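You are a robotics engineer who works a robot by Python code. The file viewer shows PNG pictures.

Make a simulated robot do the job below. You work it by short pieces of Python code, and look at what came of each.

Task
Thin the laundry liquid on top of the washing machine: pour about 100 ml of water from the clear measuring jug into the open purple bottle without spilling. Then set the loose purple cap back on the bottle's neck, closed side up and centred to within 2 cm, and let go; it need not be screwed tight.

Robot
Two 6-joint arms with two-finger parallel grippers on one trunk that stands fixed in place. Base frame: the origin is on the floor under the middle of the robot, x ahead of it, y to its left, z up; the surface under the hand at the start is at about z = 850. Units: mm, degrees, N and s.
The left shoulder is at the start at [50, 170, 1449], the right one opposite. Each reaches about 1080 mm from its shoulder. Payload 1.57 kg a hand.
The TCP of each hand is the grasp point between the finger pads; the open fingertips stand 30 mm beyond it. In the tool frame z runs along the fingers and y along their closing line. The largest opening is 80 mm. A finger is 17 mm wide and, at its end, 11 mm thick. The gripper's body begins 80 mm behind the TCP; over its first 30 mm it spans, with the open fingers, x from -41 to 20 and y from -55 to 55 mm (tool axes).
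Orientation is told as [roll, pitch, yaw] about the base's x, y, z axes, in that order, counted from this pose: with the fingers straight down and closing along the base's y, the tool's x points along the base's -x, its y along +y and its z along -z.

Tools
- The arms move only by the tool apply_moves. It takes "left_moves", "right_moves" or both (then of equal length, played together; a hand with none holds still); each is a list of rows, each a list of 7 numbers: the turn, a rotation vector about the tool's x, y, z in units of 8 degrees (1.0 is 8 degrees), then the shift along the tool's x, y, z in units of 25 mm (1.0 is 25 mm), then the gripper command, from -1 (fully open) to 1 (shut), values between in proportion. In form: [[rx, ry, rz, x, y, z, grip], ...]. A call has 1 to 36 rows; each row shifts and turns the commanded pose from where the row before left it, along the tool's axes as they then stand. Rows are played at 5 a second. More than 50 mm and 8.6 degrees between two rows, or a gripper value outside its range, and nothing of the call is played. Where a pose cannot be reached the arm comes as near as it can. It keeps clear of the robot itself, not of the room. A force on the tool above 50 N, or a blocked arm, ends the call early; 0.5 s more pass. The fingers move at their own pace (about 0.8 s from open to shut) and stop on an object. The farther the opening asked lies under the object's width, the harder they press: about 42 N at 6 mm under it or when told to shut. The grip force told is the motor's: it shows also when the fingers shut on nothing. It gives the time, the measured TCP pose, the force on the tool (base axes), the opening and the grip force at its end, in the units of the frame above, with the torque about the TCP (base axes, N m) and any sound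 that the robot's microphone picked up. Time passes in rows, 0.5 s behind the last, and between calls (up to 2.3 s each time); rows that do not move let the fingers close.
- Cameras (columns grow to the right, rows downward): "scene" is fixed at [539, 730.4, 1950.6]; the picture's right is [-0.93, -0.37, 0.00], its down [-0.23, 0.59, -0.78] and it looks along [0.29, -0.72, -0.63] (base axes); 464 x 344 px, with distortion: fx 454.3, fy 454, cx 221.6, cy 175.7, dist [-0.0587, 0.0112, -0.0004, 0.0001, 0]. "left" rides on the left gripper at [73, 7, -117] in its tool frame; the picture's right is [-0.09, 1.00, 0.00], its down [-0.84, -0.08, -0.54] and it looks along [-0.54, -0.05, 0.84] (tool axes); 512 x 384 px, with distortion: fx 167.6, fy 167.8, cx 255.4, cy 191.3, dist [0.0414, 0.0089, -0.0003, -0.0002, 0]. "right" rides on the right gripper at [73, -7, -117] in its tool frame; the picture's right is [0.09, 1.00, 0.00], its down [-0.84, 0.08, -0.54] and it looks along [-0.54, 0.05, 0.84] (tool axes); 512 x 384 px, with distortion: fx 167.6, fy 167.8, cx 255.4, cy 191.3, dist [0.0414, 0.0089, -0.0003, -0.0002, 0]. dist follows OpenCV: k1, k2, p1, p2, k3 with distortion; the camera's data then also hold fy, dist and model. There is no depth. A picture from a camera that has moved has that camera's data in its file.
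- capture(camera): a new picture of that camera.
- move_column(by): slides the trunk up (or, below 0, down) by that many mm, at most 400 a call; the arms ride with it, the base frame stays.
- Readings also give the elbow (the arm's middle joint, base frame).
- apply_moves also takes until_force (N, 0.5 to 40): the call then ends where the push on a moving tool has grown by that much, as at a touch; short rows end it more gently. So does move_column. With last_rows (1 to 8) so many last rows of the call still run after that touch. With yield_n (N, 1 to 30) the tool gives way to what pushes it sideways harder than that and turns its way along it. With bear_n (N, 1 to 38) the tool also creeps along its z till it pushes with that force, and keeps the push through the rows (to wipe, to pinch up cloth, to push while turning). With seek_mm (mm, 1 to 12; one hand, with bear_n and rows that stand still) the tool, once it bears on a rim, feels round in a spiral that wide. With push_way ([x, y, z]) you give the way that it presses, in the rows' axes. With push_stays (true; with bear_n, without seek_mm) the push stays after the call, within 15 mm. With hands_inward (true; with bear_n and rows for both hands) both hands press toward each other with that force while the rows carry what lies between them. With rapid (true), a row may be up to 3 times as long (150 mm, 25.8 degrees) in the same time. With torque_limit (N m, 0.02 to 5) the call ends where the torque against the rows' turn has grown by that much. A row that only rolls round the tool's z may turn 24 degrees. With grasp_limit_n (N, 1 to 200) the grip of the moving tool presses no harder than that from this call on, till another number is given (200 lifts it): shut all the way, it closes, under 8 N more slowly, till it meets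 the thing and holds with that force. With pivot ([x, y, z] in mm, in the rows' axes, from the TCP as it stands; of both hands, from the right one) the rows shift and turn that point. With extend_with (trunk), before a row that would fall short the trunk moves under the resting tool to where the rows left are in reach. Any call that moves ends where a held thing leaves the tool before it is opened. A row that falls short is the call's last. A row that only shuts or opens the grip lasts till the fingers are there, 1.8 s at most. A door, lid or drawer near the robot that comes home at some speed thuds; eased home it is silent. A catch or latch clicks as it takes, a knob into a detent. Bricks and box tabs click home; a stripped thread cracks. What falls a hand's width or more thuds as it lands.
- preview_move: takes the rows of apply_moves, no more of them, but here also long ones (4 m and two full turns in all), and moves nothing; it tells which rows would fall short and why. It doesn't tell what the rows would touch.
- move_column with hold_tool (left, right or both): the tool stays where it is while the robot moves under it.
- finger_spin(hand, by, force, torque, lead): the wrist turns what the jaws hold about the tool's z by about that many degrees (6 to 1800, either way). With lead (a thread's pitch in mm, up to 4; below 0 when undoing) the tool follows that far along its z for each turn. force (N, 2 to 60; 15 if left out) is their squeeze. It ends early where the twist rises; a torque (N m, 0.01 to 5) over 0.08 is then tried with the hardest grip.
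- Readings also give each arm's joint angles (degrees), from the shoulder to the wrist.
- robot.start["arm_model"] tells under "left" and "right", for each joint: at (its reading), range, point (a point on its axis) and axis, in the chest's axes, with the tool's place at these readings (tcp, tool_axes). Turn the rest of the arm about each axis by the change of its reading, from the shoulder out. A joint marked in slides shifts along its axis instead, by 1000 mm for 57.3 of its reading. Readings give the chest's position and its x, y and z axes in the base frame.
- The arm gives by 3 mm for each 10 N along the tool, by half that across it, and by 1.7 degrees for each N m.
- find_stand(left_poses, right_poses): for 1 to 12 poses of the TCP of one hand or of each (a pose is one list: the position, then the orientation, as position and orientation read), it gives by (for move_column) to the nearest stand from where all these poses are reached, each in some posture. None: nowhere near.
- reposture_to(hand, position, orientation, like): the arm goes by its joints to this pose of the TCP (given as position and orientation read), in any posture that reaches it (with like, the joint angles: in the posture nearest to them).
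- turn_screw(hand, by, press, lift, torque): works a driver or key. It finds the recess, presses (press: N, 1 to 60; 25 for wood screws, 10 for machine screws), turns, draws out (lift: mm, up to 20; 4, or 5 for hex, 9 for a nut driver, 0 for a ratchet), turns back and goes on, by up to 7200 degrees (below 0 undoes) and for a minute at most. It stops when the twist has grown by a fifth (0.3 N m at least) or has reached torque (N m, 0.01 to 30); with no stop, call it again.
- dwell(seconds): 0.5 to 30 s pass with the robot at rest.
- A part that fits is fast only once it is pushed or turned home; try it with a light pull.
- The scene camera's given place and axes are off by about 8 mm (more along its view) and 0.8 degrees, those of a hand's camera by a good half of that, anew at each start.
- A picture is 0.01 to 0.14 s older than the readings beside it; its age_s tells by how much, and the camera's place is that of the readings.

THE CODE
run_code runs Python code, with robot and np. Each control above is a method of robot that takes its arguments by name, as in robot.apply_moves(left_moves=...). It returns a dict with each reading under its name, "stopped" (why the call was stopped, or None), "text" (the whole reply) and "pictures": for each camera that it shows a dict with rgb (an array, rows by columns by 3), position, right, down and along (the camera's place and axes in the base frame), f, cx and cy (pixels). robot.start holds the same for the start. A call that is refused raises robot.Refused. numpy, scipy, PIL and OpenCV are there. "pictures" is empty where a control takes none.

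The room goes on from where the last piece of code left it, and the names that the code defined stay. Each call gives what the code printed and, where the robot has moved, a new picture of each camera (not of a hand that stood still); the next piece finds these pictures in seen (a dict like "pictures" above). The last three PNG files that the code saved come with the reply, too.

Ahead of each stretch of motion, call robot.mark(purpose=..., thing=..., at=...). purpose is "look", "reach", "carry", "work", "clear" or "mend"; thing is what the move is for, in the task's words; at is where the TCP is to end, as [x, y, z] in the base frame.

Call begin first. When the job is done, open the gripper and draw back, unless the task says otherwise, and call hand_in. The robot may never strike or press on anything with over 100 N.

Request:
begin()

```text
The code runs in /workdir/runs/start0.
clock: 0.0
left_position: [794.3, 169.5, 1226.9]
left_orientation: [-0.1, 0.1, 0.1]
left_force: [-0.6, -0.8, 0.2]
left_torque: [0.01, 0.01, 0.0]
left_width: 80.3
left_finger_force: 0.0
left_joint angles: [0.0, 0.0, 8.5, 11.1, 0.0, -90.0, 0.0]
left_elbow: [690.1, 169.2, 1447.9]
right_position: [793.3, -170.6, 1228.2]
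right_orientation: [0.1, 0.1, 0.0]
right_force: [0.8, -0.1, -0.7]
right_torque: [0.01, 0.0, 0.0]
right_width: 79.9
right_finger_force: 0.0
right_joint angles: [0.0, 0.0, 8.8, 10.8, 0.0, -90.0, 0.0]
right_elbow: [690.0, -170.4, 1449.2]
trunk travel left (down, up): [-954.0, 16.0]
chest position: [2.8, 1.8, 1448.5]
chest axes: [[1.0, 0.0, -0.0018], [0.0, 1.0, 0.0], [0.0018, 0.0, 1.0]]
at 0 s; pictures: scene, right, left
```

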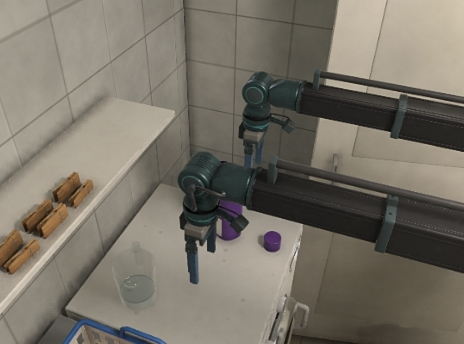

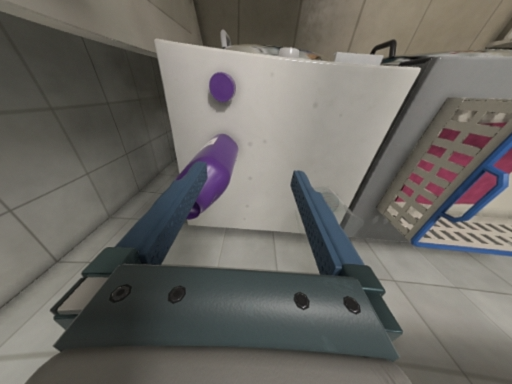

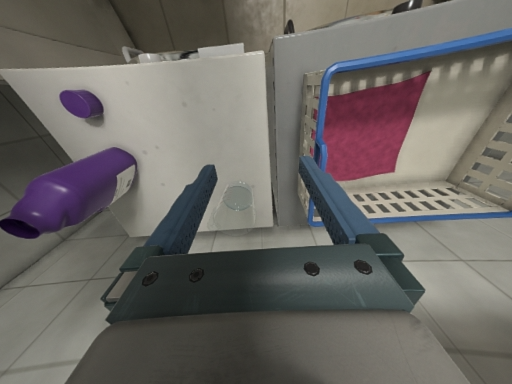

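```python
import cv2, json
from PIL import Image
S=robot.start
for k,v in S.items():
    if k not in('pictures','text'): print(k,v)
for c,p in S['pictures'].items():
    print(c,{k:v for k,v in p.items() if k!='rgb'})
def up(p,name,box=None,s=3):
    im=Image.fromarray(p['rgb'] if isinstance(p,dict) else p)
    if box: im=im.crop(box)
    im=im.resize((int(im.width*s),int(im.height*s)),Image.BICUBIC); im.save(name)
P=S['pictures']
up(P['scene'],'s.png',(60,140,320,344),5)
up(P['left'],'l.png',(0,50,300,260),4)
up(P['right'],'r.png',(140,50,400,260),4)
```

```text
stopped None
clock 0.0
left_position [794.3, 169.5, 1226.9]
left_orientation [-0.1, 0.1, 0.1]
left_force [-0.6, -0.8, 0.2]
left_torque [0.01, 0.01, 0.0]
left_width 80.3
left_finger_force 0.0
left_joint angles [0.0, 0.0, 8.5, 11.1, 0.0, -90.0, 0.0]
left_elbow [690.1, 169.2, 1447.9]
right_position [793.3, -170.6, 1228.2]
right_orientation [0.1, 0.1, 0.0]
right_force [0.8, -0.1, -0.7]
right_torque [0.01, 0.0, 0.0]
right_width 79.9
right_finger_force 0.0
right_joint angles [0.0, 0.0, 8.8, 10.8, 0.0, -90.0, 0.0]
right_elbow [690.0, -170.4, 1449.2]
trunk travel left (down, up) [-954.0, 16.0]
chest position [2.8, 1.8, 1448.5]
chest axes [[1.0, 0.0, -0.0018], [0.0, 1.0, 0.0], [0.0018, 0.0, 1.0]]
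arm_model {'left': {'at': [0.0, 0.0, 8.46, 11.11, 0.0, -89.96, 0.0], 'range': [[-107.0, 107.0], [0.0, 0.0], [0.0, 14.0], [0.0, 14.0], [-164.0, 164.0], [-115.0, 115.0], [-172.0, 172.0]], 'point': [[47.6, 170.0, -109.2], [47.4, 170.0, 0.8], [475.1, 170.0, 1.6], [688.9, 170.0, 1.9], [688.9, 170.0, 1.9], [788.9, 170.0, 2.1], [789.1, 170.0, -62.9]], 'axis': [[-0.0018, 0.0, 1.0], [0.0, 0.0, 0.0], [1.0, 0.0, 0.0018], [1.0, 0.0, 0.0018], [-1.0, 0.0, -0.0018], [0.0, -1.0, -0.0001], [-0.0025, -0.0001, 1.0]], 'slides': [False, False, True, True, False, False, False], 'tcp': [789.5, 170.0, -217.9], 'tool_axes': [[-1.0, 0.0, -0.0025], [0.0, 1.0, 0.0001], [0.0025, 0.0001, -1.0]]}, 'right': {'at': [0.0, 0.01, 8.81, 10.75, 0.0, -89.96, 0.0], 'range': [[-107.0, 107.0], [0.0, 0.0], [0.0, 14.0], [0.0, 14.0], [-164.0, 164.0], [-115.0, 115.0], [-172.0, 172.0]], 'point': [[47.6, -170.0, -109.2], [47.4, -170.0, 0.8], [481.3, -170.0, 1.6], [688.9, -170.0, 1.9], [688.9, -170.0, 1.9], [788.9, -170.0, 2.1], [789.1, -170.0, -62.9]], 'axis': [[0.0018, 0.0, -1.0], [0.0, 0.0, 0.0], [1.0, 0.0, 0.0018], [1.0, 0.0, 0.0018], [1.0, 0.0, 0.0018], [0.0, -1.0, 0.0001], [0.0025, -0.0001, -1.0]], 'slides': [False, False, True, True, False, False, False], 'tcp': [789.5, -170.0, -217.9], 'tool_axes': [[-1.0, 0.0, -0.0025], [0.0, 1.0, -0.0001], [0.0025, -0.0001, -1.0]]}}
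scene {'position': array([ 539. ,  730.4, 1950.6]), 'right': array([-0.9287, -0.3709,  0.    ]), 'down': array([-0.2341,  0.5863, -0.7756]), 'along': array([ 0.2876, -0.7202, -0.6313]), 'f': 454.3, 'cx': 221.6, 'cy': 175.7, 'fy': 454.0, 'dist': array([-0.0587,  0.0112, -0.0004,  0.0001,  0.    ]), 'model': 'radial', 'age_s': 0.087}
right {'position': array([ 719.8, -176.7, 1344.2]), 'right': array([-0.0915,  0.9959, -0.001 ]), 'down': array([0.8373, 0.0774, 0.5413]), 'along': array([ 0.5391,  0.0487, -0.8408]), 'f': 167.6, 'cx': 255.4, 'cy': 191.3, 'fy': 167.8, 'dist': array([ 0.0414,  0.0089, -0.0003, -0.0002,  0.    ]), 'model': 'radial', 'age_s': 0.084}
left {'position': array([ 721.5,  176.4, 1343.7]), 'right': array([9.230e-02, 9.958e-01, 4.000e-04]), 'down': array([ 0.837 , -0.0777,  0.5416]), 'along': array([ 0.5394, -0.0498, -0.8406]), 'f': 167.6, 'cx': 255.4, 'cy': 191.3, 'fy': 167.8, 'dist': array([ 0.0414,  0.0089, -0.0003, -0.0002,  0.    ]), 'model': 'radial', 'age_s': 0.075}
at 0 s; pictures: s.png, l.png, r.png
```

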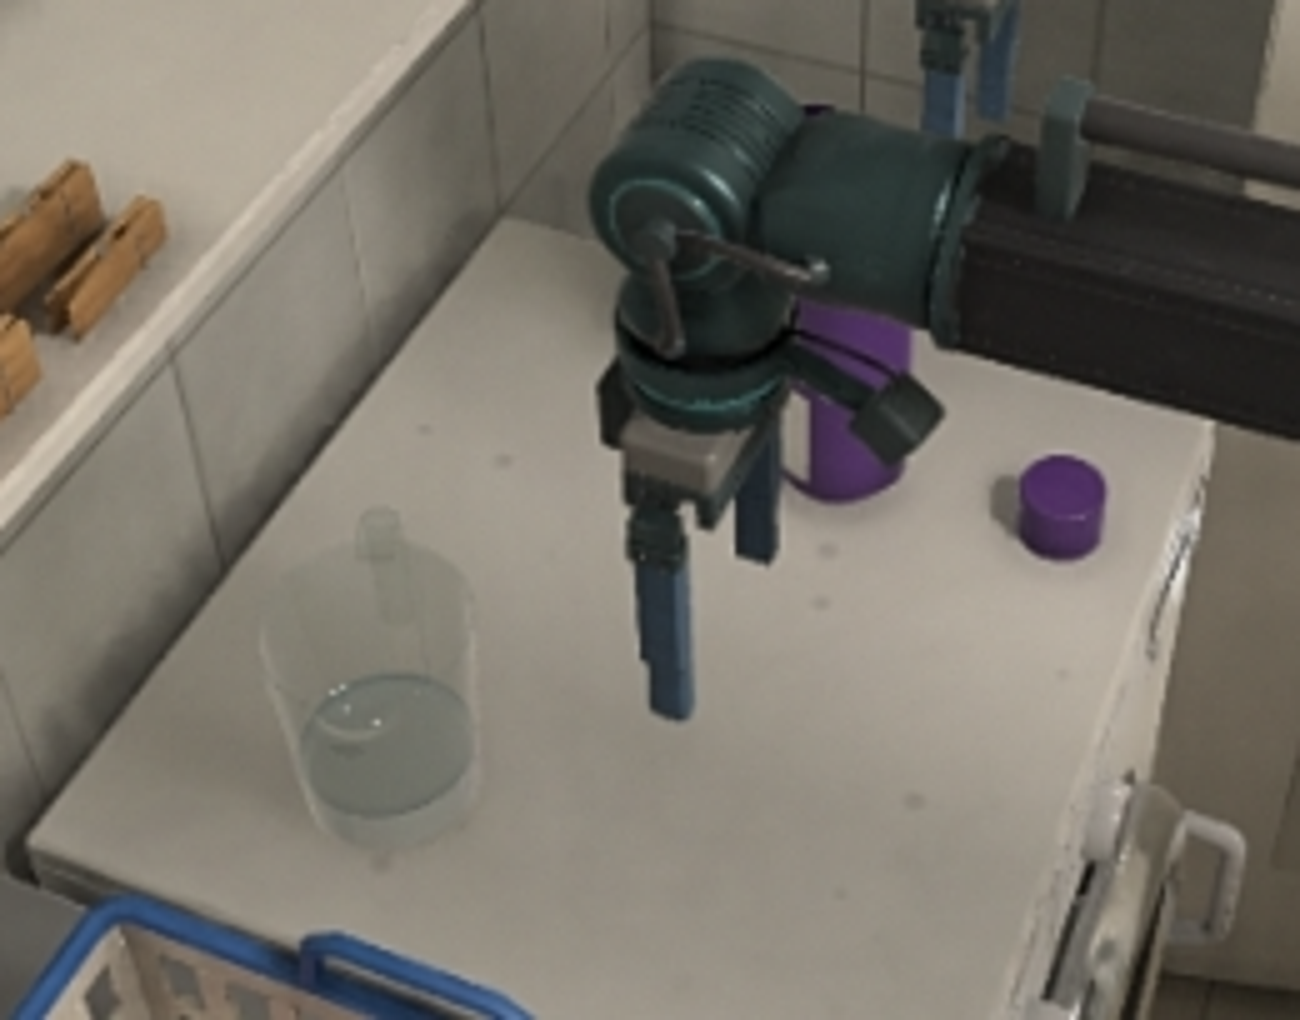

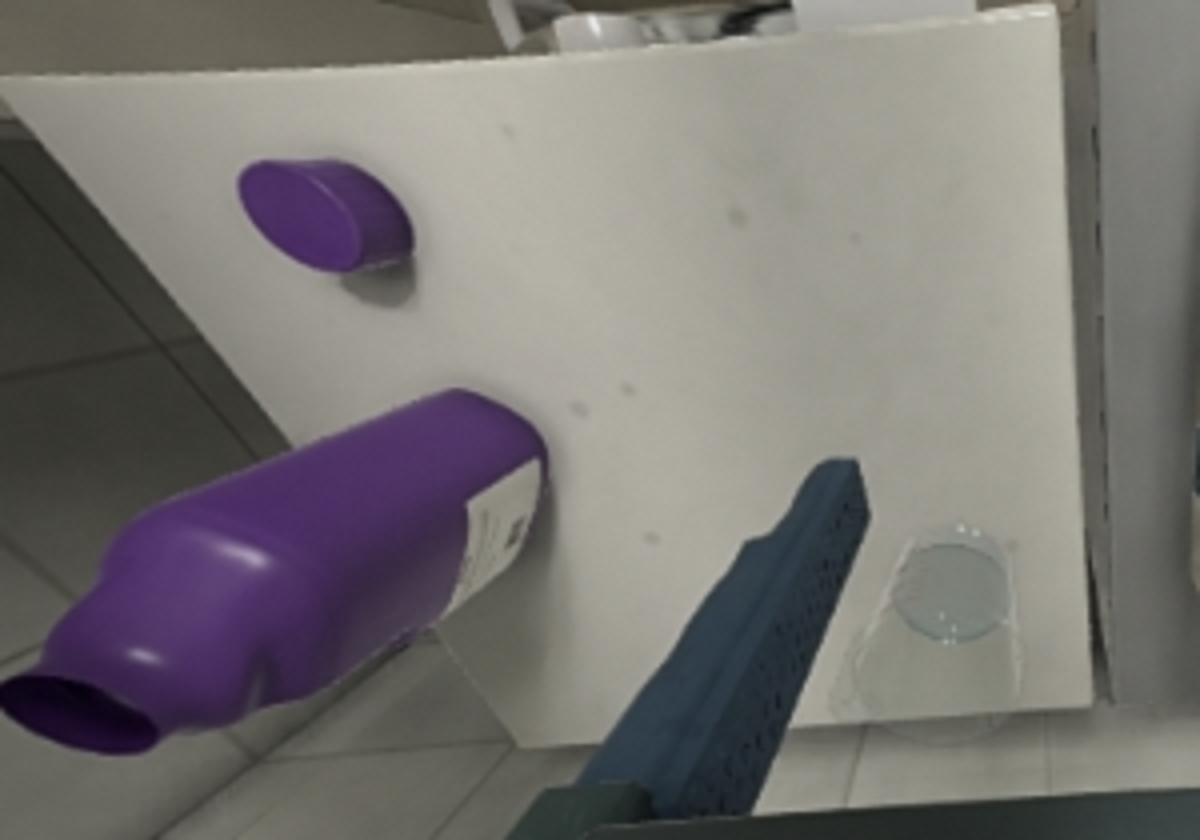

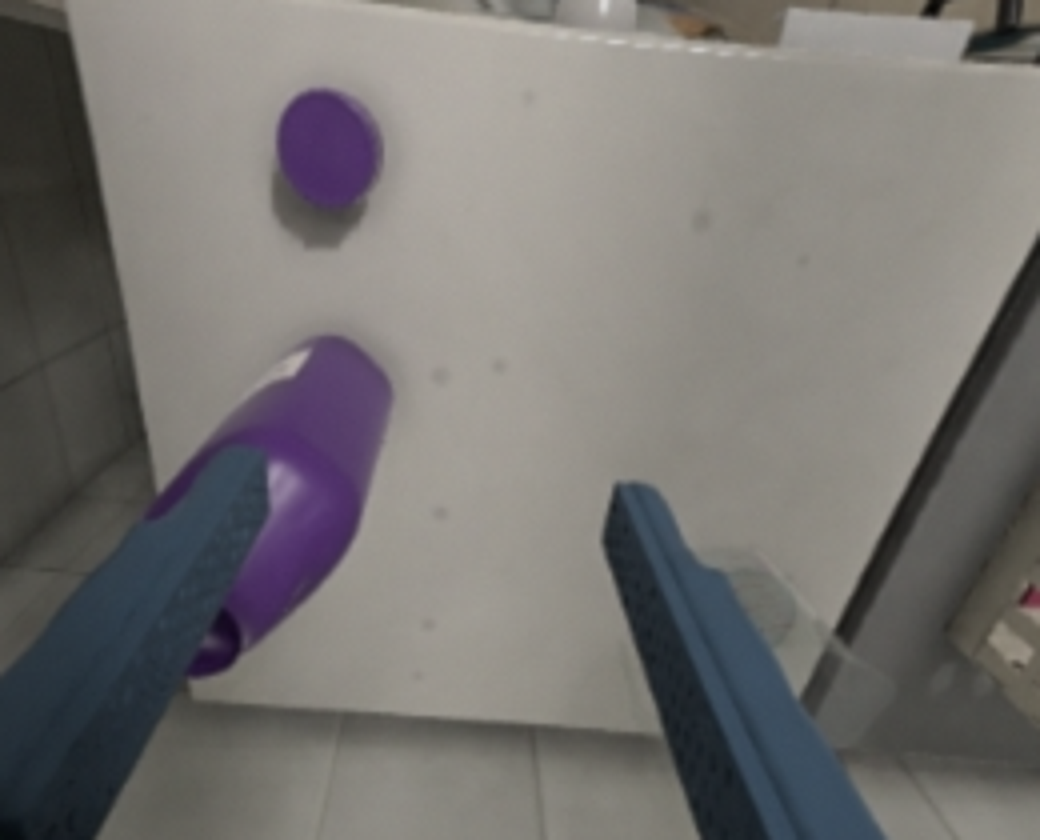

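```python
from scipy.spatial.transform import Rotation as Rot
def K(p): return np.array([[p['f'],0,p['cx']],[0,p.get('fy',p['f']),p['cy']],[0,0,1]])
def Rc(p):
    M=np.array([p['right'],p['down'],p['along']],float).T
    u,_,v=np.linalg.svd(M); return u@v
def ray(p,uv):
    x=cv2.undistortPointsIter(np.array([[uv]],float),K(p),np.array(p['dist'],float),None,None,(3,100,1e-9))[0,0]
    d=Rc(p)@np.array([x[0],x[1],1]); return np.array(p['position'],float),d/np.linalg.norm(d)
def onz(p,uv,z):
    o,d=ray(p,uv); return o+d*(z-o[2])/d[2]
def proj(p,X):
    X=np.atleast_2d(np.array(X,float)); Xc=(X-p['position'])@Rc(p)
    return cv2.projectPoints(Xc,np.zeros(3),np.zeros(3),K(p),np.array(p['dist'],float))[0][:,0]
def tri(*obs):
    A=np.zeros((3,3));b=np.zeros(3);rs=[]
    for p,uv in obs:
        o,d=ray(p,uv);M=np.eye(3)-np.outer(d,d);A+=M;b+=M@o;rs.append((o,M))
    X=np.linalg.solve(A,b); return X.round(1),[round(float(np.linalg.norm(M@(X-o))),1) for o,M in rs]
fs=lambda x,y:(P['scene'],(60+x/5-.5,140+y/5-.5))
fl=lambda x,y:(P['left'],(x/4-.5,50+y/4-.5))
fr=lambda x,y:(P['right'],(140+x/4-.5,50+y/4-.5))
print('spot',tri(fs(914,801),fl(738,216),fr(701,220)))
print('spot',tri(fs(827,550),fl(579,409),fr(441,376)))
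print('spot',tri(fs(821,602),fl(628,389),fr(499,367)))
print('captop',tri(fs(1063,487),fl(299,216),fr(326,149)))
print('corner back left',tri(fs(30,842),fl(1091,706)))
print('corner back right',tri(fs(505,218),fl(518,747),fr(190,699)))
print('mouth',tri(fl(80,714),fr(200,638)))
print('water',tri(fs(387,745),fl(951,592)))
for rows in ([[0,0,0,0,0,8,-1]],[[0,0,0,0,0,2,-1]],[[0,-11,0,0,0,0,-1]],[[0,11,0,0,0,0,-1]]):
    print(robot.preview_move(left_moves=rows)['text'])
def enh(p,name,box,s,lo=None,hi=None):
    a=p['rgb'][box[1]:box[3],box[0]:box[2]].astype(np.float32)
    a=cv2.resize(a,None,fx=s,fy=s,interpolation=cv2.INTER_CUBIC)
    if lo is None: lo,hi=np.percentile(a,[3,99.5])
    Image.fromarray(np.clip((a-lo)/(hi-lo)*255,0,255).astype(np.uint8)).save(name)
enh(P['scene'],'s.png',(100,230,170,320),12,110,190)
enh(P['left'],'l.png',(195,170,275,245),12,110,190)
enh(P['right'],'r.png',(285,175,375,250),12,80,170)
```

```text
spot (array([760.9, -16. , 851.9]), [13.3, 9.2, 6.1])
spot (array([ 878.6, -179.4,  844.4]), [14.3, 9.1, 5.6])
spot (array([ 866.6, -136.7,  845.7]), [13.7, 9.6, 4.6])
captop (array([ 744.2, -250.9,  888.1]), [14.8, 9.4, 7.4])
corner back left (array([1229.3,  196.6,  841.1]), [8.2, 8.2])
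corner back right (array([1246. , -421.6,  822.1]), [8.1, 8.0, 3.7])
mouth (array([ 924.1, -280.3, 1097.1]), [3.5, 3.5])
water (array([1054.7,   79.6,  873.3]), [10.6, 10.6])
left hand would fall short: row 1 (row 1: the arm can't take that pose from this posture; short by 199.0 mm and 0.0 degrees; the last pose is in reach with the trunk moved by -200.0 mm; with extend_with the robot looks for a place from which the rows are in reach)
left hand would fall short: row 1 (row 1: the arm can't take that pose from this posture; short by 49.0 mm and 0.0 degrees; the last pose is in reach with the trunk moved by -50.0 mm; with extend_with the robot looks for a place from which the rows are in reach)
left hand would fall short: row 1 (row 1: the arm can't take that pose from this posture; short by 2.0 mm and 80.0 degrees; no clear posture reaches the last pose from here; with extend_with the robot looks for a place from which the rows are in reach)
left hand would fall short: row 1 (row 1: the arm can't take that pose from this posture; short by 2.0 mm and 80.0 degrees; no clear posture reaches the last pose from here; with extend_with the robot looks for a place from which the rows are in reach)
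at 0 s; pictures: scene, s.png, l.png, r.png
```

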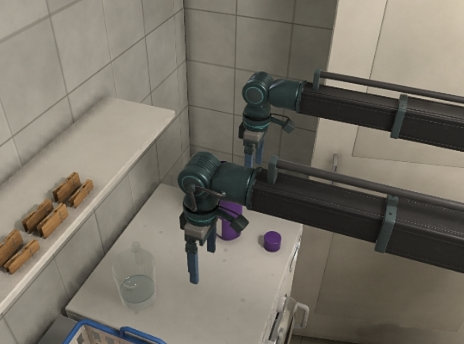

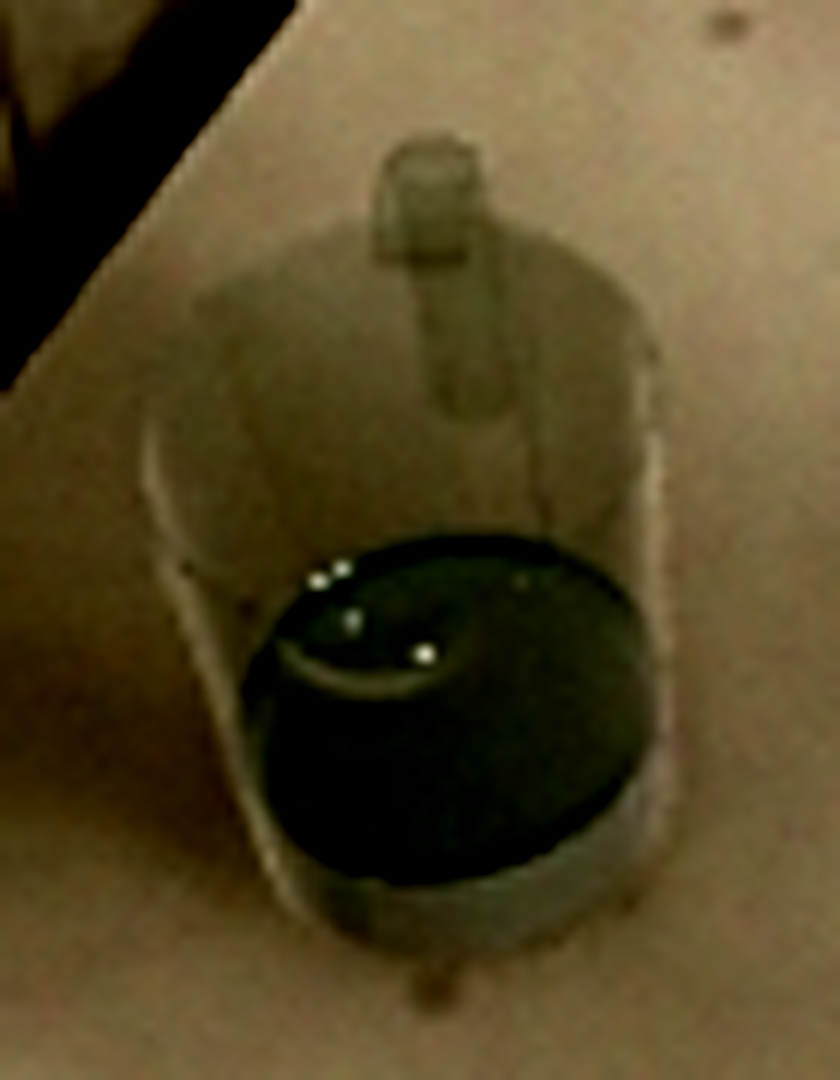

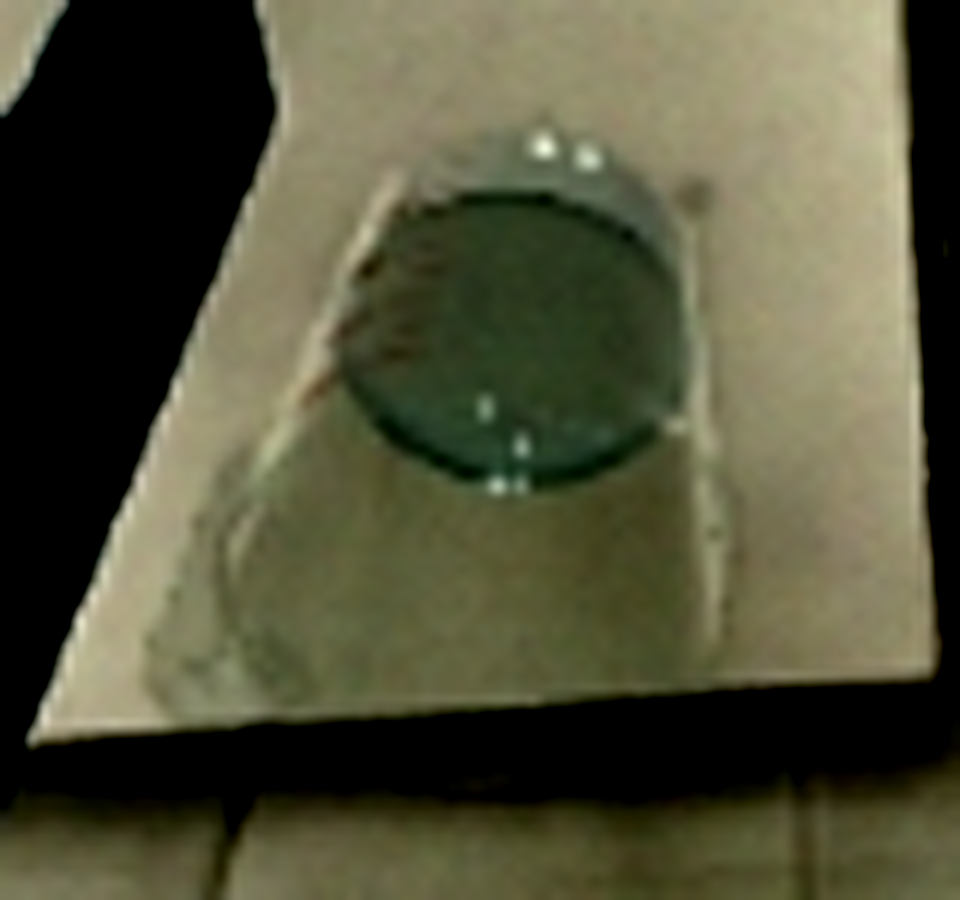

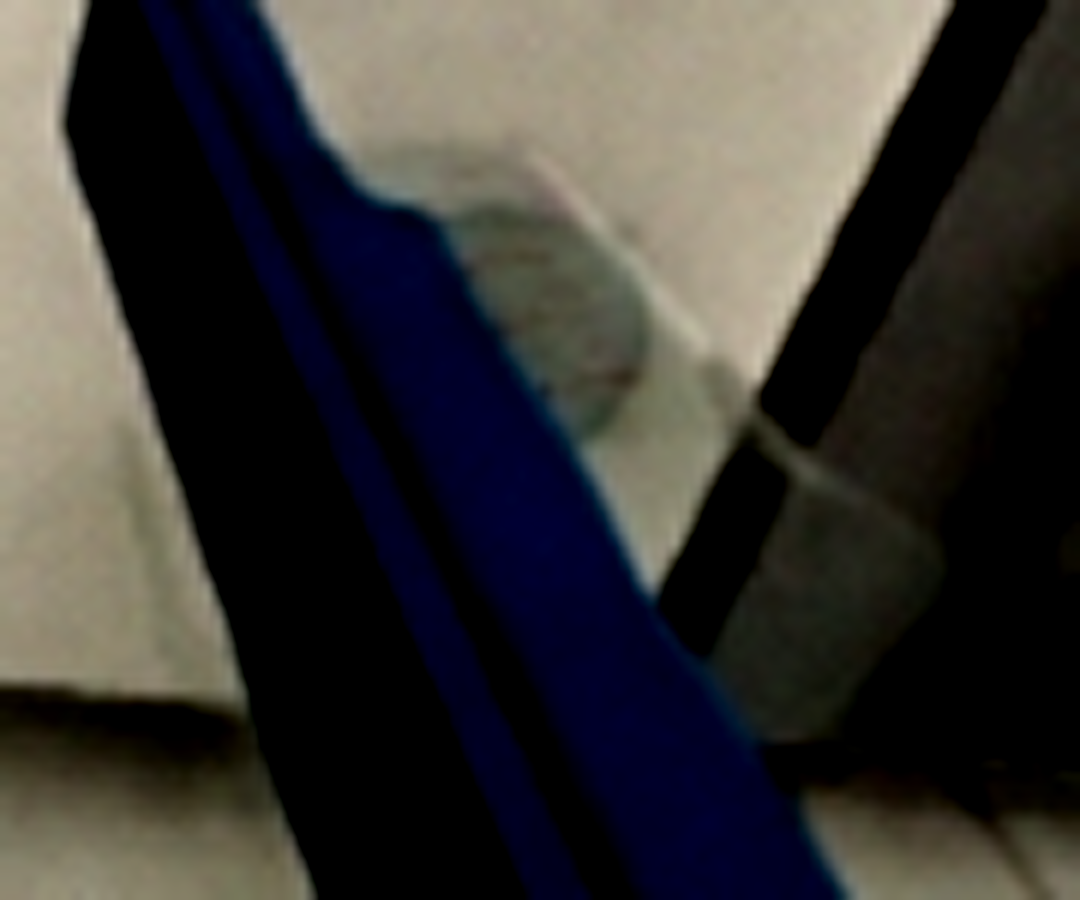

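```python
def avg(cam,n=6):
    ps=[robot.capture(camera=cam)['pictures'][cam] for i in range(n)]
    p=dict(ps[-1]); a=np.array([q['rgb'] for q in ps],np.float32)
    p['f32']=a.mean(0); p['rgb']=np.clip(a.mean(0)+.5,0,255).astype(np.uint8); p['sd']=a.std(0).mean()
    return p
A0={c:avg(c) for c in('scene','left','right')}
print({c:A0[c]['sd'] for c in A0})
r=robot.capture(camera='scene'); print(r['text'])
for kw in (dict(right_moves=[[0,0,0,0,0,.4,-1]]),dict(right_moves=[[0,0,0,0,0,-.4,-1]]),dict(left_moves=[[0,0,0,0,0,1,-1]],right_moves=[[0,0,0,0,0,1,-1]]),dict(right_moves=[[0,0,0,-1,0,0,-1]]*8)):
    print(robot.preview_move(**kw)['text'])
def enh(p,name,box,s,lo=None,hi=None,gray=True):
    a=p.get('f32',p['rgb'])[box[1]:box[3],box[0]:box[2]].astype(np.float32)
    if gray: a=a.mean(2)
    a=cv2.resize(a,None,fx=s,fy=s,interpolation=cv2.INTER_CUBIC)
    if lo is None: lo,hi=np.percentile(a,[3,99.5])
    a=np.clip((a-lo)/(hi-lo)*255,0,255).astype(np.uint8)
    if name: Image.fromarray(a).save(name)
    return a
enh(A0['scene'],'s.png',(100,230,170,320),12,110,180)
enh(A0['left'],'l.png',(195,170,275,245),12,90,180)
up(A0['scene'],'r.png',None,3)
```

```text
{'scene': np.float32(0.66316205), 'left': np.float32(4.244316), 'right': np.float32(5.200603)}
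taken
right hand would fall short: row 1 (row 1: the arm can't take that pose from this posture; short by 10.0 mm and 0.0 degrees; no clear posture reaches the last pose from here; with extend_with the robot looks for a place from which the rows are in reach)
right hand would fall short: row 1 (row 1: the arm can't take that pose from this posture; short by 10.0 mm and 0.0 degrees; no clear posture reaches the last pose from here; with extend_with the robot looks for a place from which the rows are in reach)
left hand would fall short: row 1 (row 1: the arm can't take that pose from this posture; short by 25.0 mm and 0.0 degrees; no clear posture reaches the last pose from here; with extend_with the robot looks for a place from which the rows are in reach)
right hand would fall short: row 1 (row 1: the arm can't take that pose from this posture; short by 25.0 mm and 0.0 degrees; no clear posture reaches the last pose from here; with extend_with the robot looks for a place from which the rows are in reach)
right hand would fall short: row 6, 7, 8 (row 6: joint 2, 3 at its end (1 is at the shoulder); short by 21.0 mm and 0.0 degrees; no clear posture reaches the last pose from here; with extend_with the robot looks for a place from which the rows are in reach)
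at 0 s; pictures: scene, s.png, l.png, r.png
```

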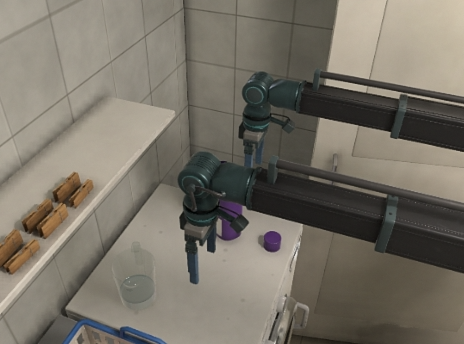

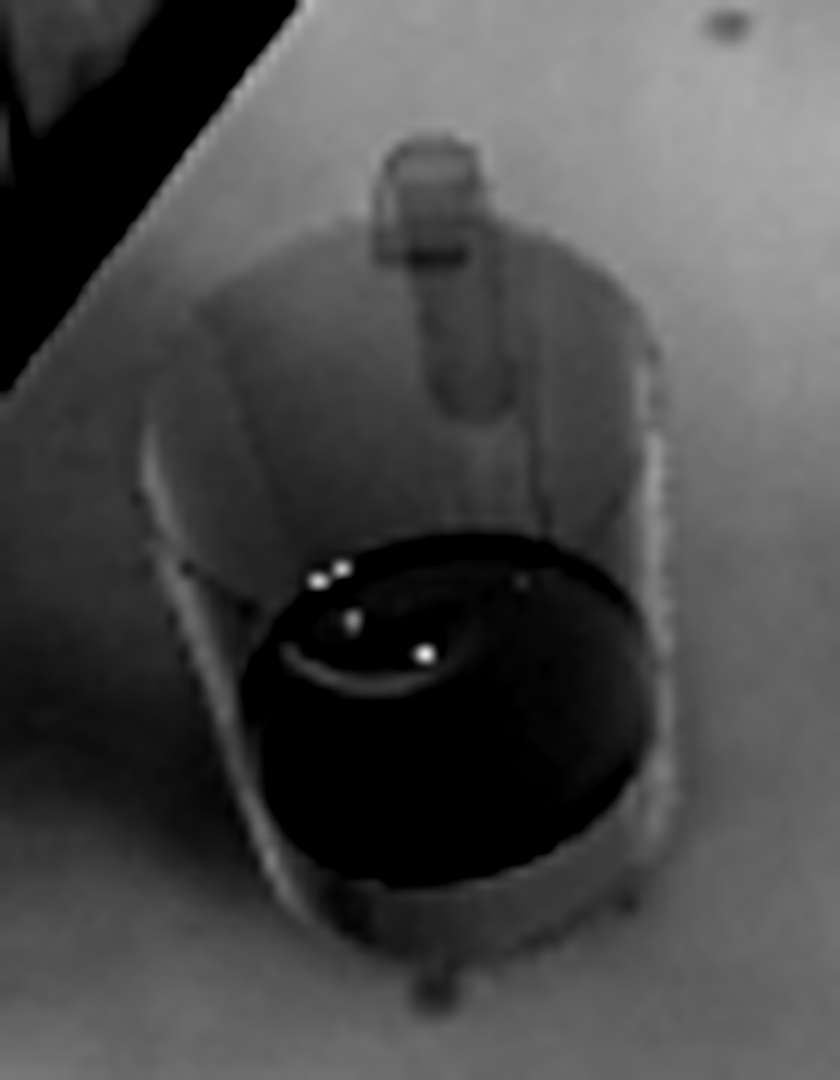

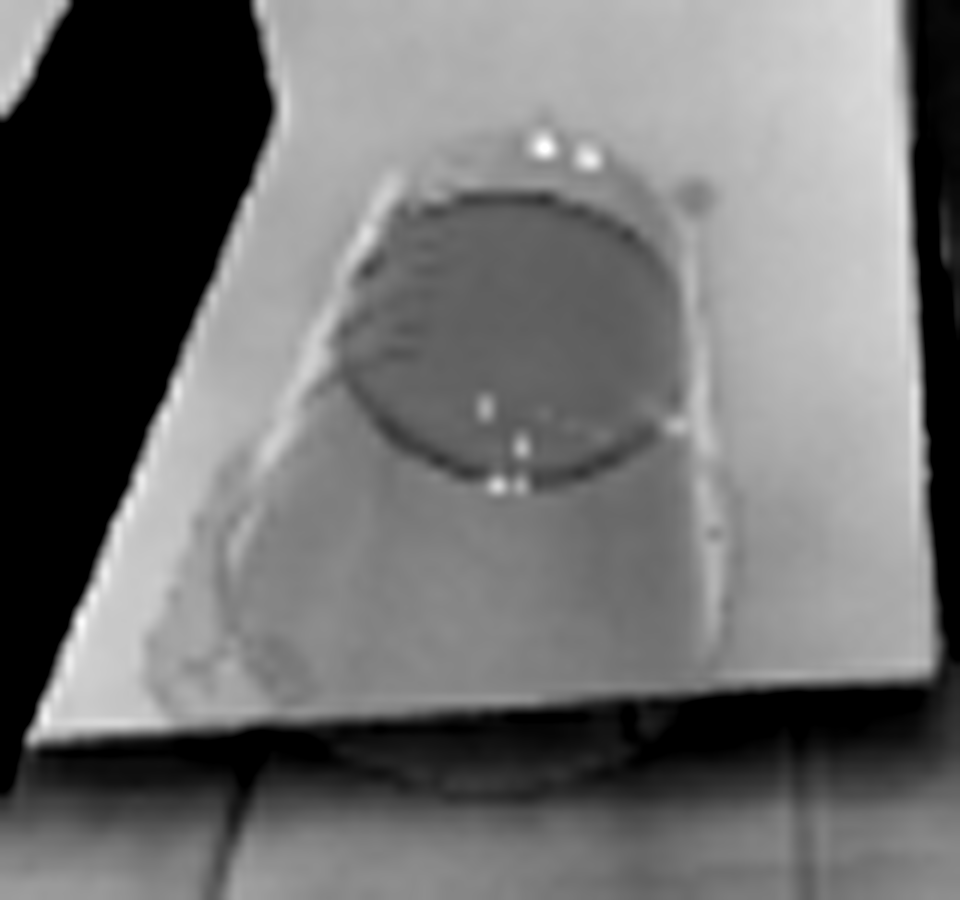

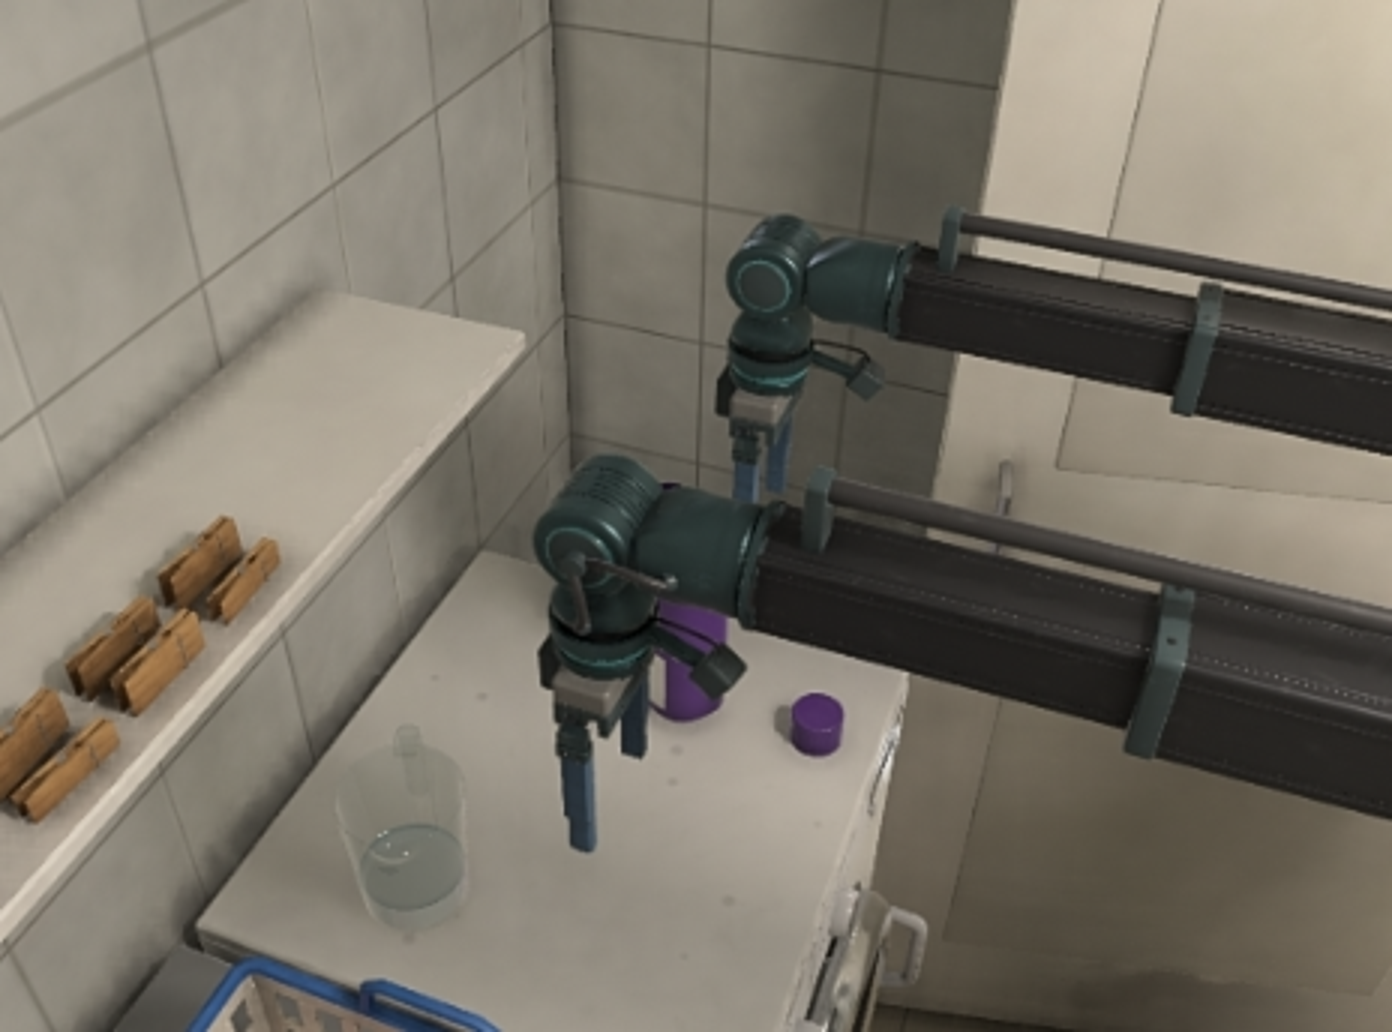

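```python
from scipy.optimize import least_squares
from scipy import ndimage as ndi
def spot(p,uv,r=2,s1=1.0,s2=3.5):
    g=p.get('f32',p['rgb']).astype(np.float32).mean(2); d=ndi.gaussian_filter(g,s2)-ndi.gaussian_filter(g,s1)
    xs=np.arange(-r,r+.01,.1); X,Y=np.meshgrid(uv[0]+xs,uv[1]+xs)
    v=ndi.map_coordinates(d,[Y,X],order=3); i=np.unravel_index(v.argmax(),v.shape)
    return np.array([X[i],Y[i]])
raw=[dict(s=(914,801),l=(738,216),r=(701,220)),dict(s=(827,550),l=(579,409),r=(441,376)),dict(s=(821,602),l=(628,389),r=(499,367)),
dict(l=(651,538),r=(440,513)),dict(s=(504,460),r=(428,625)),dict(s=(424,429),r=(418,676)),dict(s=(1064,674),l=(508,131),r=(529,98)),dict(s=(840,892),l=(855,238),r=(803,260)),dict(s=(380,862),l=(1012,545))]
F={'s':(fs,'scene'),'l':(fl,'left'),'r':(fr,'right')}
OBS=[]
for i,d in enumerate(raw):
    for k,xy in d.items():
        uv=F[k][0](*xy)[1]; u2=spot(A0[F[k][1]],uv); print(i,k,np.round(u2-uv,1),end='; ')
        OBS.append((i,F[k][1],A0[F[k][1]],u2,.3))
up(A0['left'],'l.png',(180,140,330,220),8)
up(A0['right'],'r.png',(180,140,330,220),8)
up(A0['scene'],'s.png',(170,130,280,300),7)
```

```text
0 s [0.1 0.1]; 0 l [-0.1  0.4]; 0 r [0.2 0.2]; 1 s [0.2 0.3]; 1 l [0.2 0.2]; 1 r [-0.1  0.1]; 2 s [0.1 0.2]; 2 l [0.  0.2]; 2 r [ 0.  -0.2]; 3 l [0.2 0. ]; 3 r [0.2 0.1]; 4 s [0.  0.2]; 4 r [ 0.2 -0.1]; 5 s [0.2 0.2]; 5 r [ 0.  -0.1]; 6 s [-0.2  0. ]; 6 l [0.1 0.1]; 6 r [-0.1 -0.2]; 7 s [0.1 0.4]; 7 l [0.1 0. ]; 7 r [0.2 0.2]; 8 s [0.4 0.3]; 8 l [0.1 0.2];
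at 0 s; pictures: l.png, r.png, s.png
```

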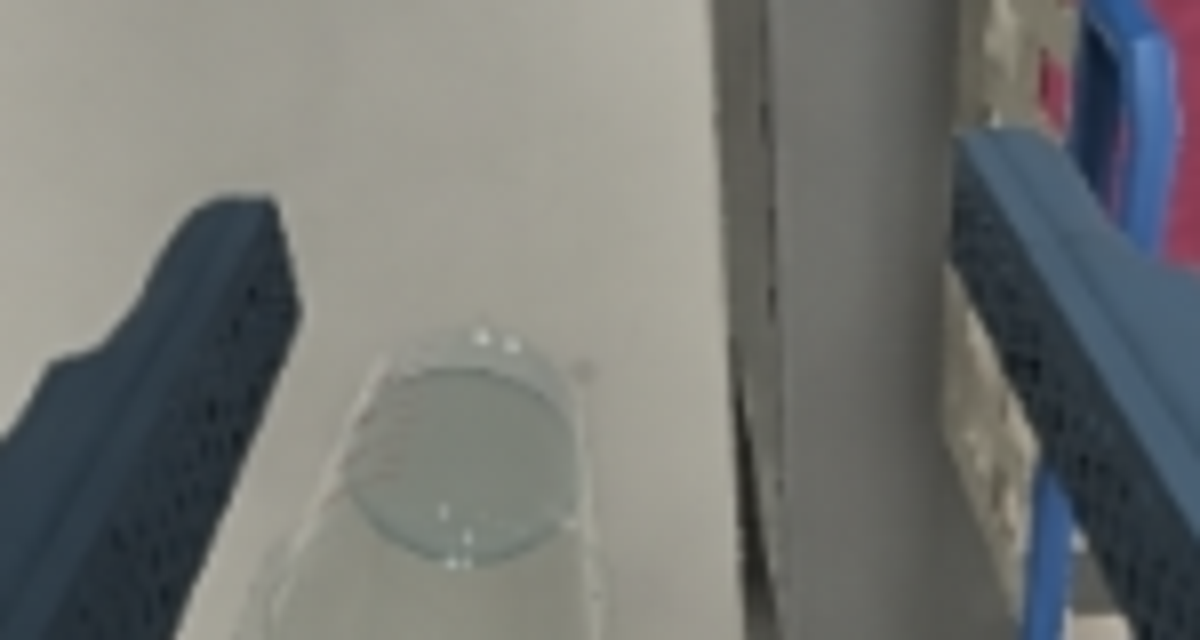

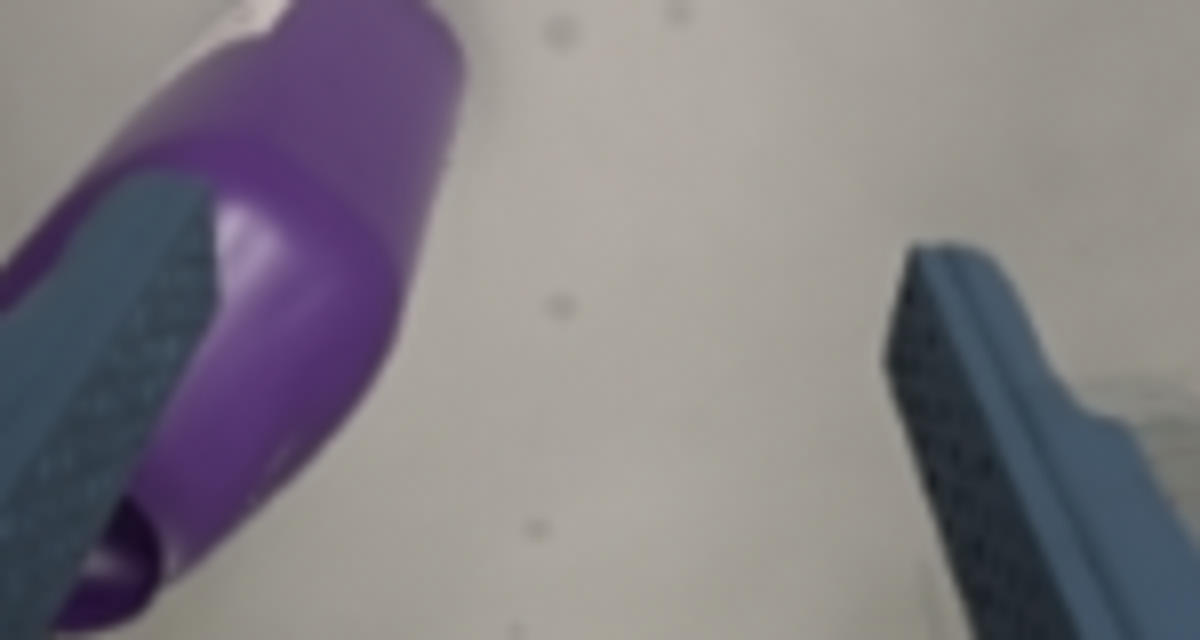

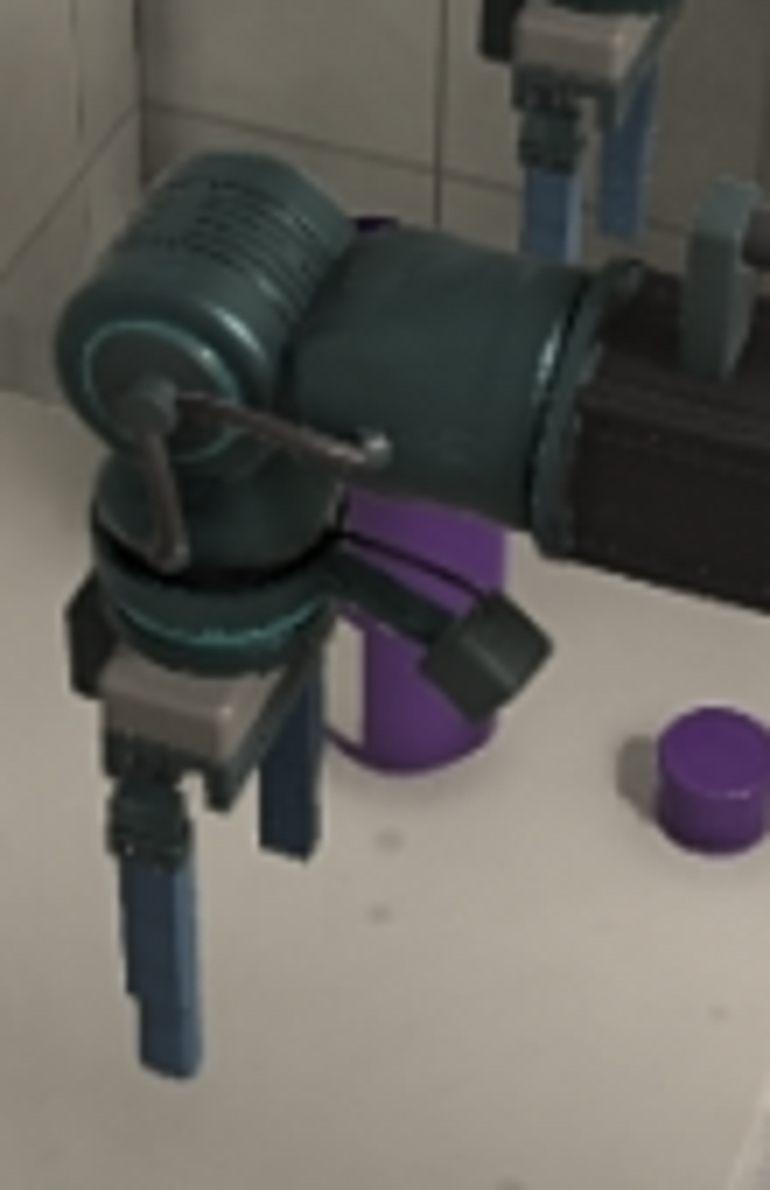

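```python
R0=np.diag([-1.,1,-1])
def Rtool(o): return Rot.from_euler('xyz',o,degrees=True).as_matrix()@R0
def ori(R): return Rot.from_matrix(R@R0).as_euler('xyz',degrees=True)
def pose(r,h): return np.array(r[h+'_position'],float),Rtool(r[h+'_orientation'])
def t2b(r,h,x): p,R=pose(r,h); return p+np.array(x,float)@R.T
def px(o,s,x,y): return np.array([o[0]+x/s-.5,o[1]+y/s-.5])
FIX=[]
for h,pts in (('left',[(272,197),(302,312),(954,137),(946,258)]),('right',[(213,183),(220,305),(913,246),(884,362)])):
    for t,q in zip([(8.5,-40,30),(-8.5,-40,30),(8.5,40,30),(-8.5,40,30)],pts):
        FIX.append((t2b(S,h,t),h,A0[h],px((180,140),8,*q),.8))
for h,t,q in (('left',(-8.5,-40,30),(262,850)),('left',(8.5,-40,30),(307,861)),('left',(0,50,29),(166,1075)),('right',(-8.5,-40,30),(598,231)),('right',(8.5,-40,30),(636,239))):
    FIX.append((t2b(S,h,t),'scene',A0['scene'],px((170,130),7,*q),.6))
for X,c,p,uv,s in FIX: print(c,np.round(proj(p,X)[0]-uv,1),end='; ')
OBS+= [(9,'scene',A0['scene'],fs(505,218)[1],1),(9,'left',A0['left'],fl(518,747)[1],1),(9,'right',A0['right'],fr(190,699)[1],1),(10,'scene',A0['scene'],fs(28,842)[1],1),(10,'left',A0['left'],fl(1091,706)[1],1)]
CAL={c:np.zeros(6) for c in ('scene','left','right')}
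def cor(p,c,d=None):
    d=CAL[c] if d is None else d
    q=dict(p);R=Rc(p);q['position']=np.array(p['position'])+R@d[3:];R=R@Rot.from_rotvec(np.radians(d[:3])).as_matrix()
    q['right'],q['down'],q['along']=R.T;return q
def BA():
    global PTS,ZT
    ids=sorted({o[0] for o in OBS}); x0=[0]*18+[850]
    for i in ids:
        o=[o for o in OBS if o[0]==i][0]; x0+=list(onz(o[2],o[3],850)[:2])
    cs=['scene','left','right']
    def res(x):
        D={c:x[6*i:6*i+6] for i,c in enumerate(cs)};r=[];cache={}
        def C(p,c):
            if id(p) not in cache: cache[id(p)]=cor(p,c,D[c])
            return cache[id(p)]
        for i,c,p,uv,s in OBS:
            j=ids.index(i); r+=list((proj(C(p,c),[x[19+2*j],x[20+2*j],x[18]])[0]-uv)/s)
        for X,c,p,uv,s in FIX: r+=list((proj(C(p,c),X)[0]-uv)/s)
        r+=list(D['scene']/[.6,.6,.6,6,6,10])+list(D['left']/[.35,.35,.35,3,3,5])+list(D['right']/[.35,.35,.35,3,3,5])+[(x[18]-850)/5]
        return np.array(r)
    s=least_squares(res,np.array(x0,float),loss='soft_l1',f_scale=2)
    for i,c in enumerate(cs): CAL[c]=s.x[6*i:6*i+6]
    ZT=s.x[18];PTS={i:np.array([*s.x[19+2*j:21+2*j],ZT]) for j,i in enumerate(ids)}
    print({c:CAL[c].round(2) for c in cs},ZT,'rms',np.sqrt((s.fun**2).mean()),np.abs(s.fun).max())
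    return s
s=BA();print({i:p.round(0) for i,p in PTS.items()})
C0={c:cor(A0[c],c) for c in A0}
fs=lambda x,y:(C0['scene'],(60+x/5-.5,140+y/5-.5))
fl=lambda x,y:(C0['left'],(x/4-.5,50+y/4-.5))
fr=lambda x,y:(C0['right'],(140+x/4-.5,50+y/4-.5))
print('captop',tri(fs(1063,487),fl(299,216),fr(326,149)))
print('mouth',tri(fl(80,714),fr(200,638)))
print('water',tri(fs(387,745),fl(951,592)))
js=lambda x,y:(C0['scene'],px((100,230),12,x,y)); jl=lambda x,y:(C0['left'],px((195,170),12,x,y)); jr=lambda x,y:(C0['right'],px((285,175),12,x,y))
def circ(obs,x0,z=None):
    def res(x):
        return [np.linalg.norm(onz(p,uv,x[2] if z is None else z)[:2]-x[:2])-x[3] for p,uv in obs]
    s=least_squares(res,np.array(x0,float)); return s.x.round(1),s.fun.round(1)
print('water',circ([js(*q) for q in[(470,533),(600,570),(650,680),(600,800),(420,888),(290,840),(243,700),(380,550)]]+[jl(*q) for q in[(510,190),(640,235),(690,350),(620,465),(400,450),(338,350),(410,215)]],[1055,80,880,50]))
print('rim',circ([js(*q) for q in[(340,218),(210,295),(143,430),(190,570),(250,610),(600,525),(660,380),(600,265),(520,222)]]+[jl(*q) for q in[(500,800),(350,757),(660,740),(735,560),(218,570),(250,670)]],[1055,80,990,55]))
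print('handle top',tri(js(430,190),jl(205,680)),'handle low',tri(js(470,400),jl(245,475)),'attach',tri(js(422,258),jl(280,680)))
print('mouth',circ([fl(*q) for q in[(0,690),(40,676),(100,692),(158,735),(125,753),(50,733)]]+[fr(*q) for q in[(228,610),(241,640),(225,668),(195,677)]]+[(C0['scene'],px((170,130),7,375,218))],[924,-280,1100,22]))
print('cap',circ([fl(*q) for q in[(238,185),(265,161),(320,183),(360,245),(335,272),(270,240)]]+[fr(*q) for q in[(277,140),(320,89),(335,209)]]+[fs(*q) for q in[(1021,490),(1062,456),(1105,487),(1065,519)]],[744,-250,890,28]))
```

```text
left [-1.   4.1]; left [-0.8  5.1]; left [-1.6  4.1]; left [-1.4  5.1]; right [ 6.7 -0.5]; right [6.7 0.4]; right [ 4.  -1.1]; right [ 3.7 -0.2]; scene [4.5 3.2]; scene [5.3 3.8]; scene [5.  3.4]; scene [5.5 2.3]; scene [6.1 2.5]; {'scene': array([-0.17,  0.59,  0.07,  1.27,  3.02, -7.01]), 'left': array([-0.06, -0.32,  0.1 , -0.26,  4.17, -0.03]), 'right': array([-0.02, -0.01, -0.08,  4.86, -0.94,  4.66])} 850.3576292422111 rms 0.4579705088416975 1.6187450705718378
{0: array([757., -15., 850.]), 1: array([ 872., -175.,  850.]), 2: array([ 860., -134.,  850.]), 3: array([ 984., -167.,  850.]), 4: array([1100., -170.,  850.]), 5: array([1163., -176.,  850.]), 6: array([ 704., -135.,  850.]), 7: array([775.,  58., 850.]), 8: array([1021.,  135.,  850.]), 9: array([1215., -397.,  850.]), 10: array([1216.,  197.,  850.])}
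captop (array([ 739. , -248.4,  889.3]), [0.9, 0.8, 0.2])
mouth (array([ 918.3, -270.6, 1105.9]), [0.7, 0.7])
water (array([1043.8,   81.2,  880.9]), [0.9, 0.9])
water (array([1043.7,   82.4,  885.4,   50.3]), array([ 0.8,  0.9, -1.9, -2. ,  1.8, -0.3, -1.5,  0.6,  1.1,  1.6, -1.1,
        0.2,  0.4, -0.7,  0.2]))
rim (array([1038.3,   86.4,  999.9,   59.1]), array([ 2.2, -0.3, -2.3,  0.3,  1.3, -1.1, -1. , -0.3,  0.5,  2. , -1.3,
       -2. ,  1.7,  1.2, -1. ]))
handle top (array([1080.6,    4.6,  970.6]), [0.5, 0.5]) handle low (array([1087.4,   -6.1,  878.1]), [0.5, 0.5]) attach (array([1066.1,   31.5,  984.7]), [2.2, 2.2])
mouth (array([ 922.7, -279.2, 1100.9,   24.4]), array([ 0.4,  0.3, -2.4,  0.6,  0.7, -2.6,  1.6,  0.1, -0.7,  0.3,  1.7]))
cap (array([ 739.9, -248.3,  888.9,   27.3]), array([ 0.1,  0.2,  0.4, -0.7,  0.1, -0.7,  0.2,  0.2,  0.9, -0.3,  0.1,
       -0.5, -0.2]))
at 0 s; pictures: none, as the robot has not moved
```

```python
def onx(p,uv,x):
    o,d=ray(p,uv); return o+d*(x-o[0])/d[0]
s3=lambda x,y:(C0['scene'],px((0,0),3,x,y))
for xw in (1230,1260,1290):
    print(xw,'L',[onx(*fl(*q),xw).round(0)[1:] for q in[(857,765),(1048,750)]],'R',[onx(*fr(*q),xw).round(0)[1:] for q in[(331,775),(540,780),(920,775)]])
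    print('   S',[onx(*s3(*q),xw).round(0)[1:] for q in[(182,835),(297,696),(391,583),(472,480),(562,250)]])
    b=onx(*s3(338,291),xw); print('   shelf back',b.round(0),'front',onz(*s3(523,332),b[2]).round(0),onz(*s3(0,915),b[2]).round(0))
print('front edge',onz(*fl(600,55),850),onz(*fl(1055,10),850),onz(*fl(0,80),850))
print('bottle base',[onz(*fl(*q),853).round(0) for q in[(460,389),(530,422),(548,460)]],[onz(*fr(*q),853).round(0) for q in[(330,336),(370,355),(392,390)]])
up(A0['left'],'l.png',None,2.5);up(A0['right'],'r.png',None,2.5)
```

```text
1230 L [array([-40., 894.]), array([149., 892.])] R [array([-248.,  919.]), array([-52., 910.]), array([340., 868.])]
   S [array([167., 944.]), array([-25., 942.]), array([-214.,  940.]), array([-411.,  946.]), array([-691., 1120.])]
   shelf back [1230. -205. 1315.] front [1035. -202. 1315.] [1035.  462. 1315.]
1260 L [array([-52., 868.]), array([148., 865.])] R [array([-253.,  895.]), array([-45., 885.]), array([370., 840.])]
   S [array([143., 900.]), array([-58., 898.]), array([-255.,  896.]), array([-460.,  902.]), array([-752., 1084.])]
   shelf back [1260. -246. 1287.] front [1057. -243. 1287.] [1056.  450. 1287.]
1290 L [array([-65., 841.]), array([146., 838.])] R [array([-258.,  870.]), array([-38., 859.]), array([400., 812.])]
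   S [array([118., 856.]), array([-91., 854.]), array([-297.,  852.]), array([-510.,  859.]), array([-814., 1048.])]
   shelf back [1290. -287. 1260.] front [1078. -284. 1260.] [1078.  438. 1260.]
front edge [673.02948772 -64.91346832 850.        ] [674.85874766 196.77714578 850.        ] [ 672.88129061 -387.3409426   850.        ]
bottle base [array([ 850., -250.,  853.]), array([ 877., -214.,  853.]), array([ 908., -216.,  853.])] [array([ 850., -255.,  853.]), array([ 860., -227.,  853.]), array([ 884., -210.,  853.])]
at 0 s; pictures: l.png, r.png
```

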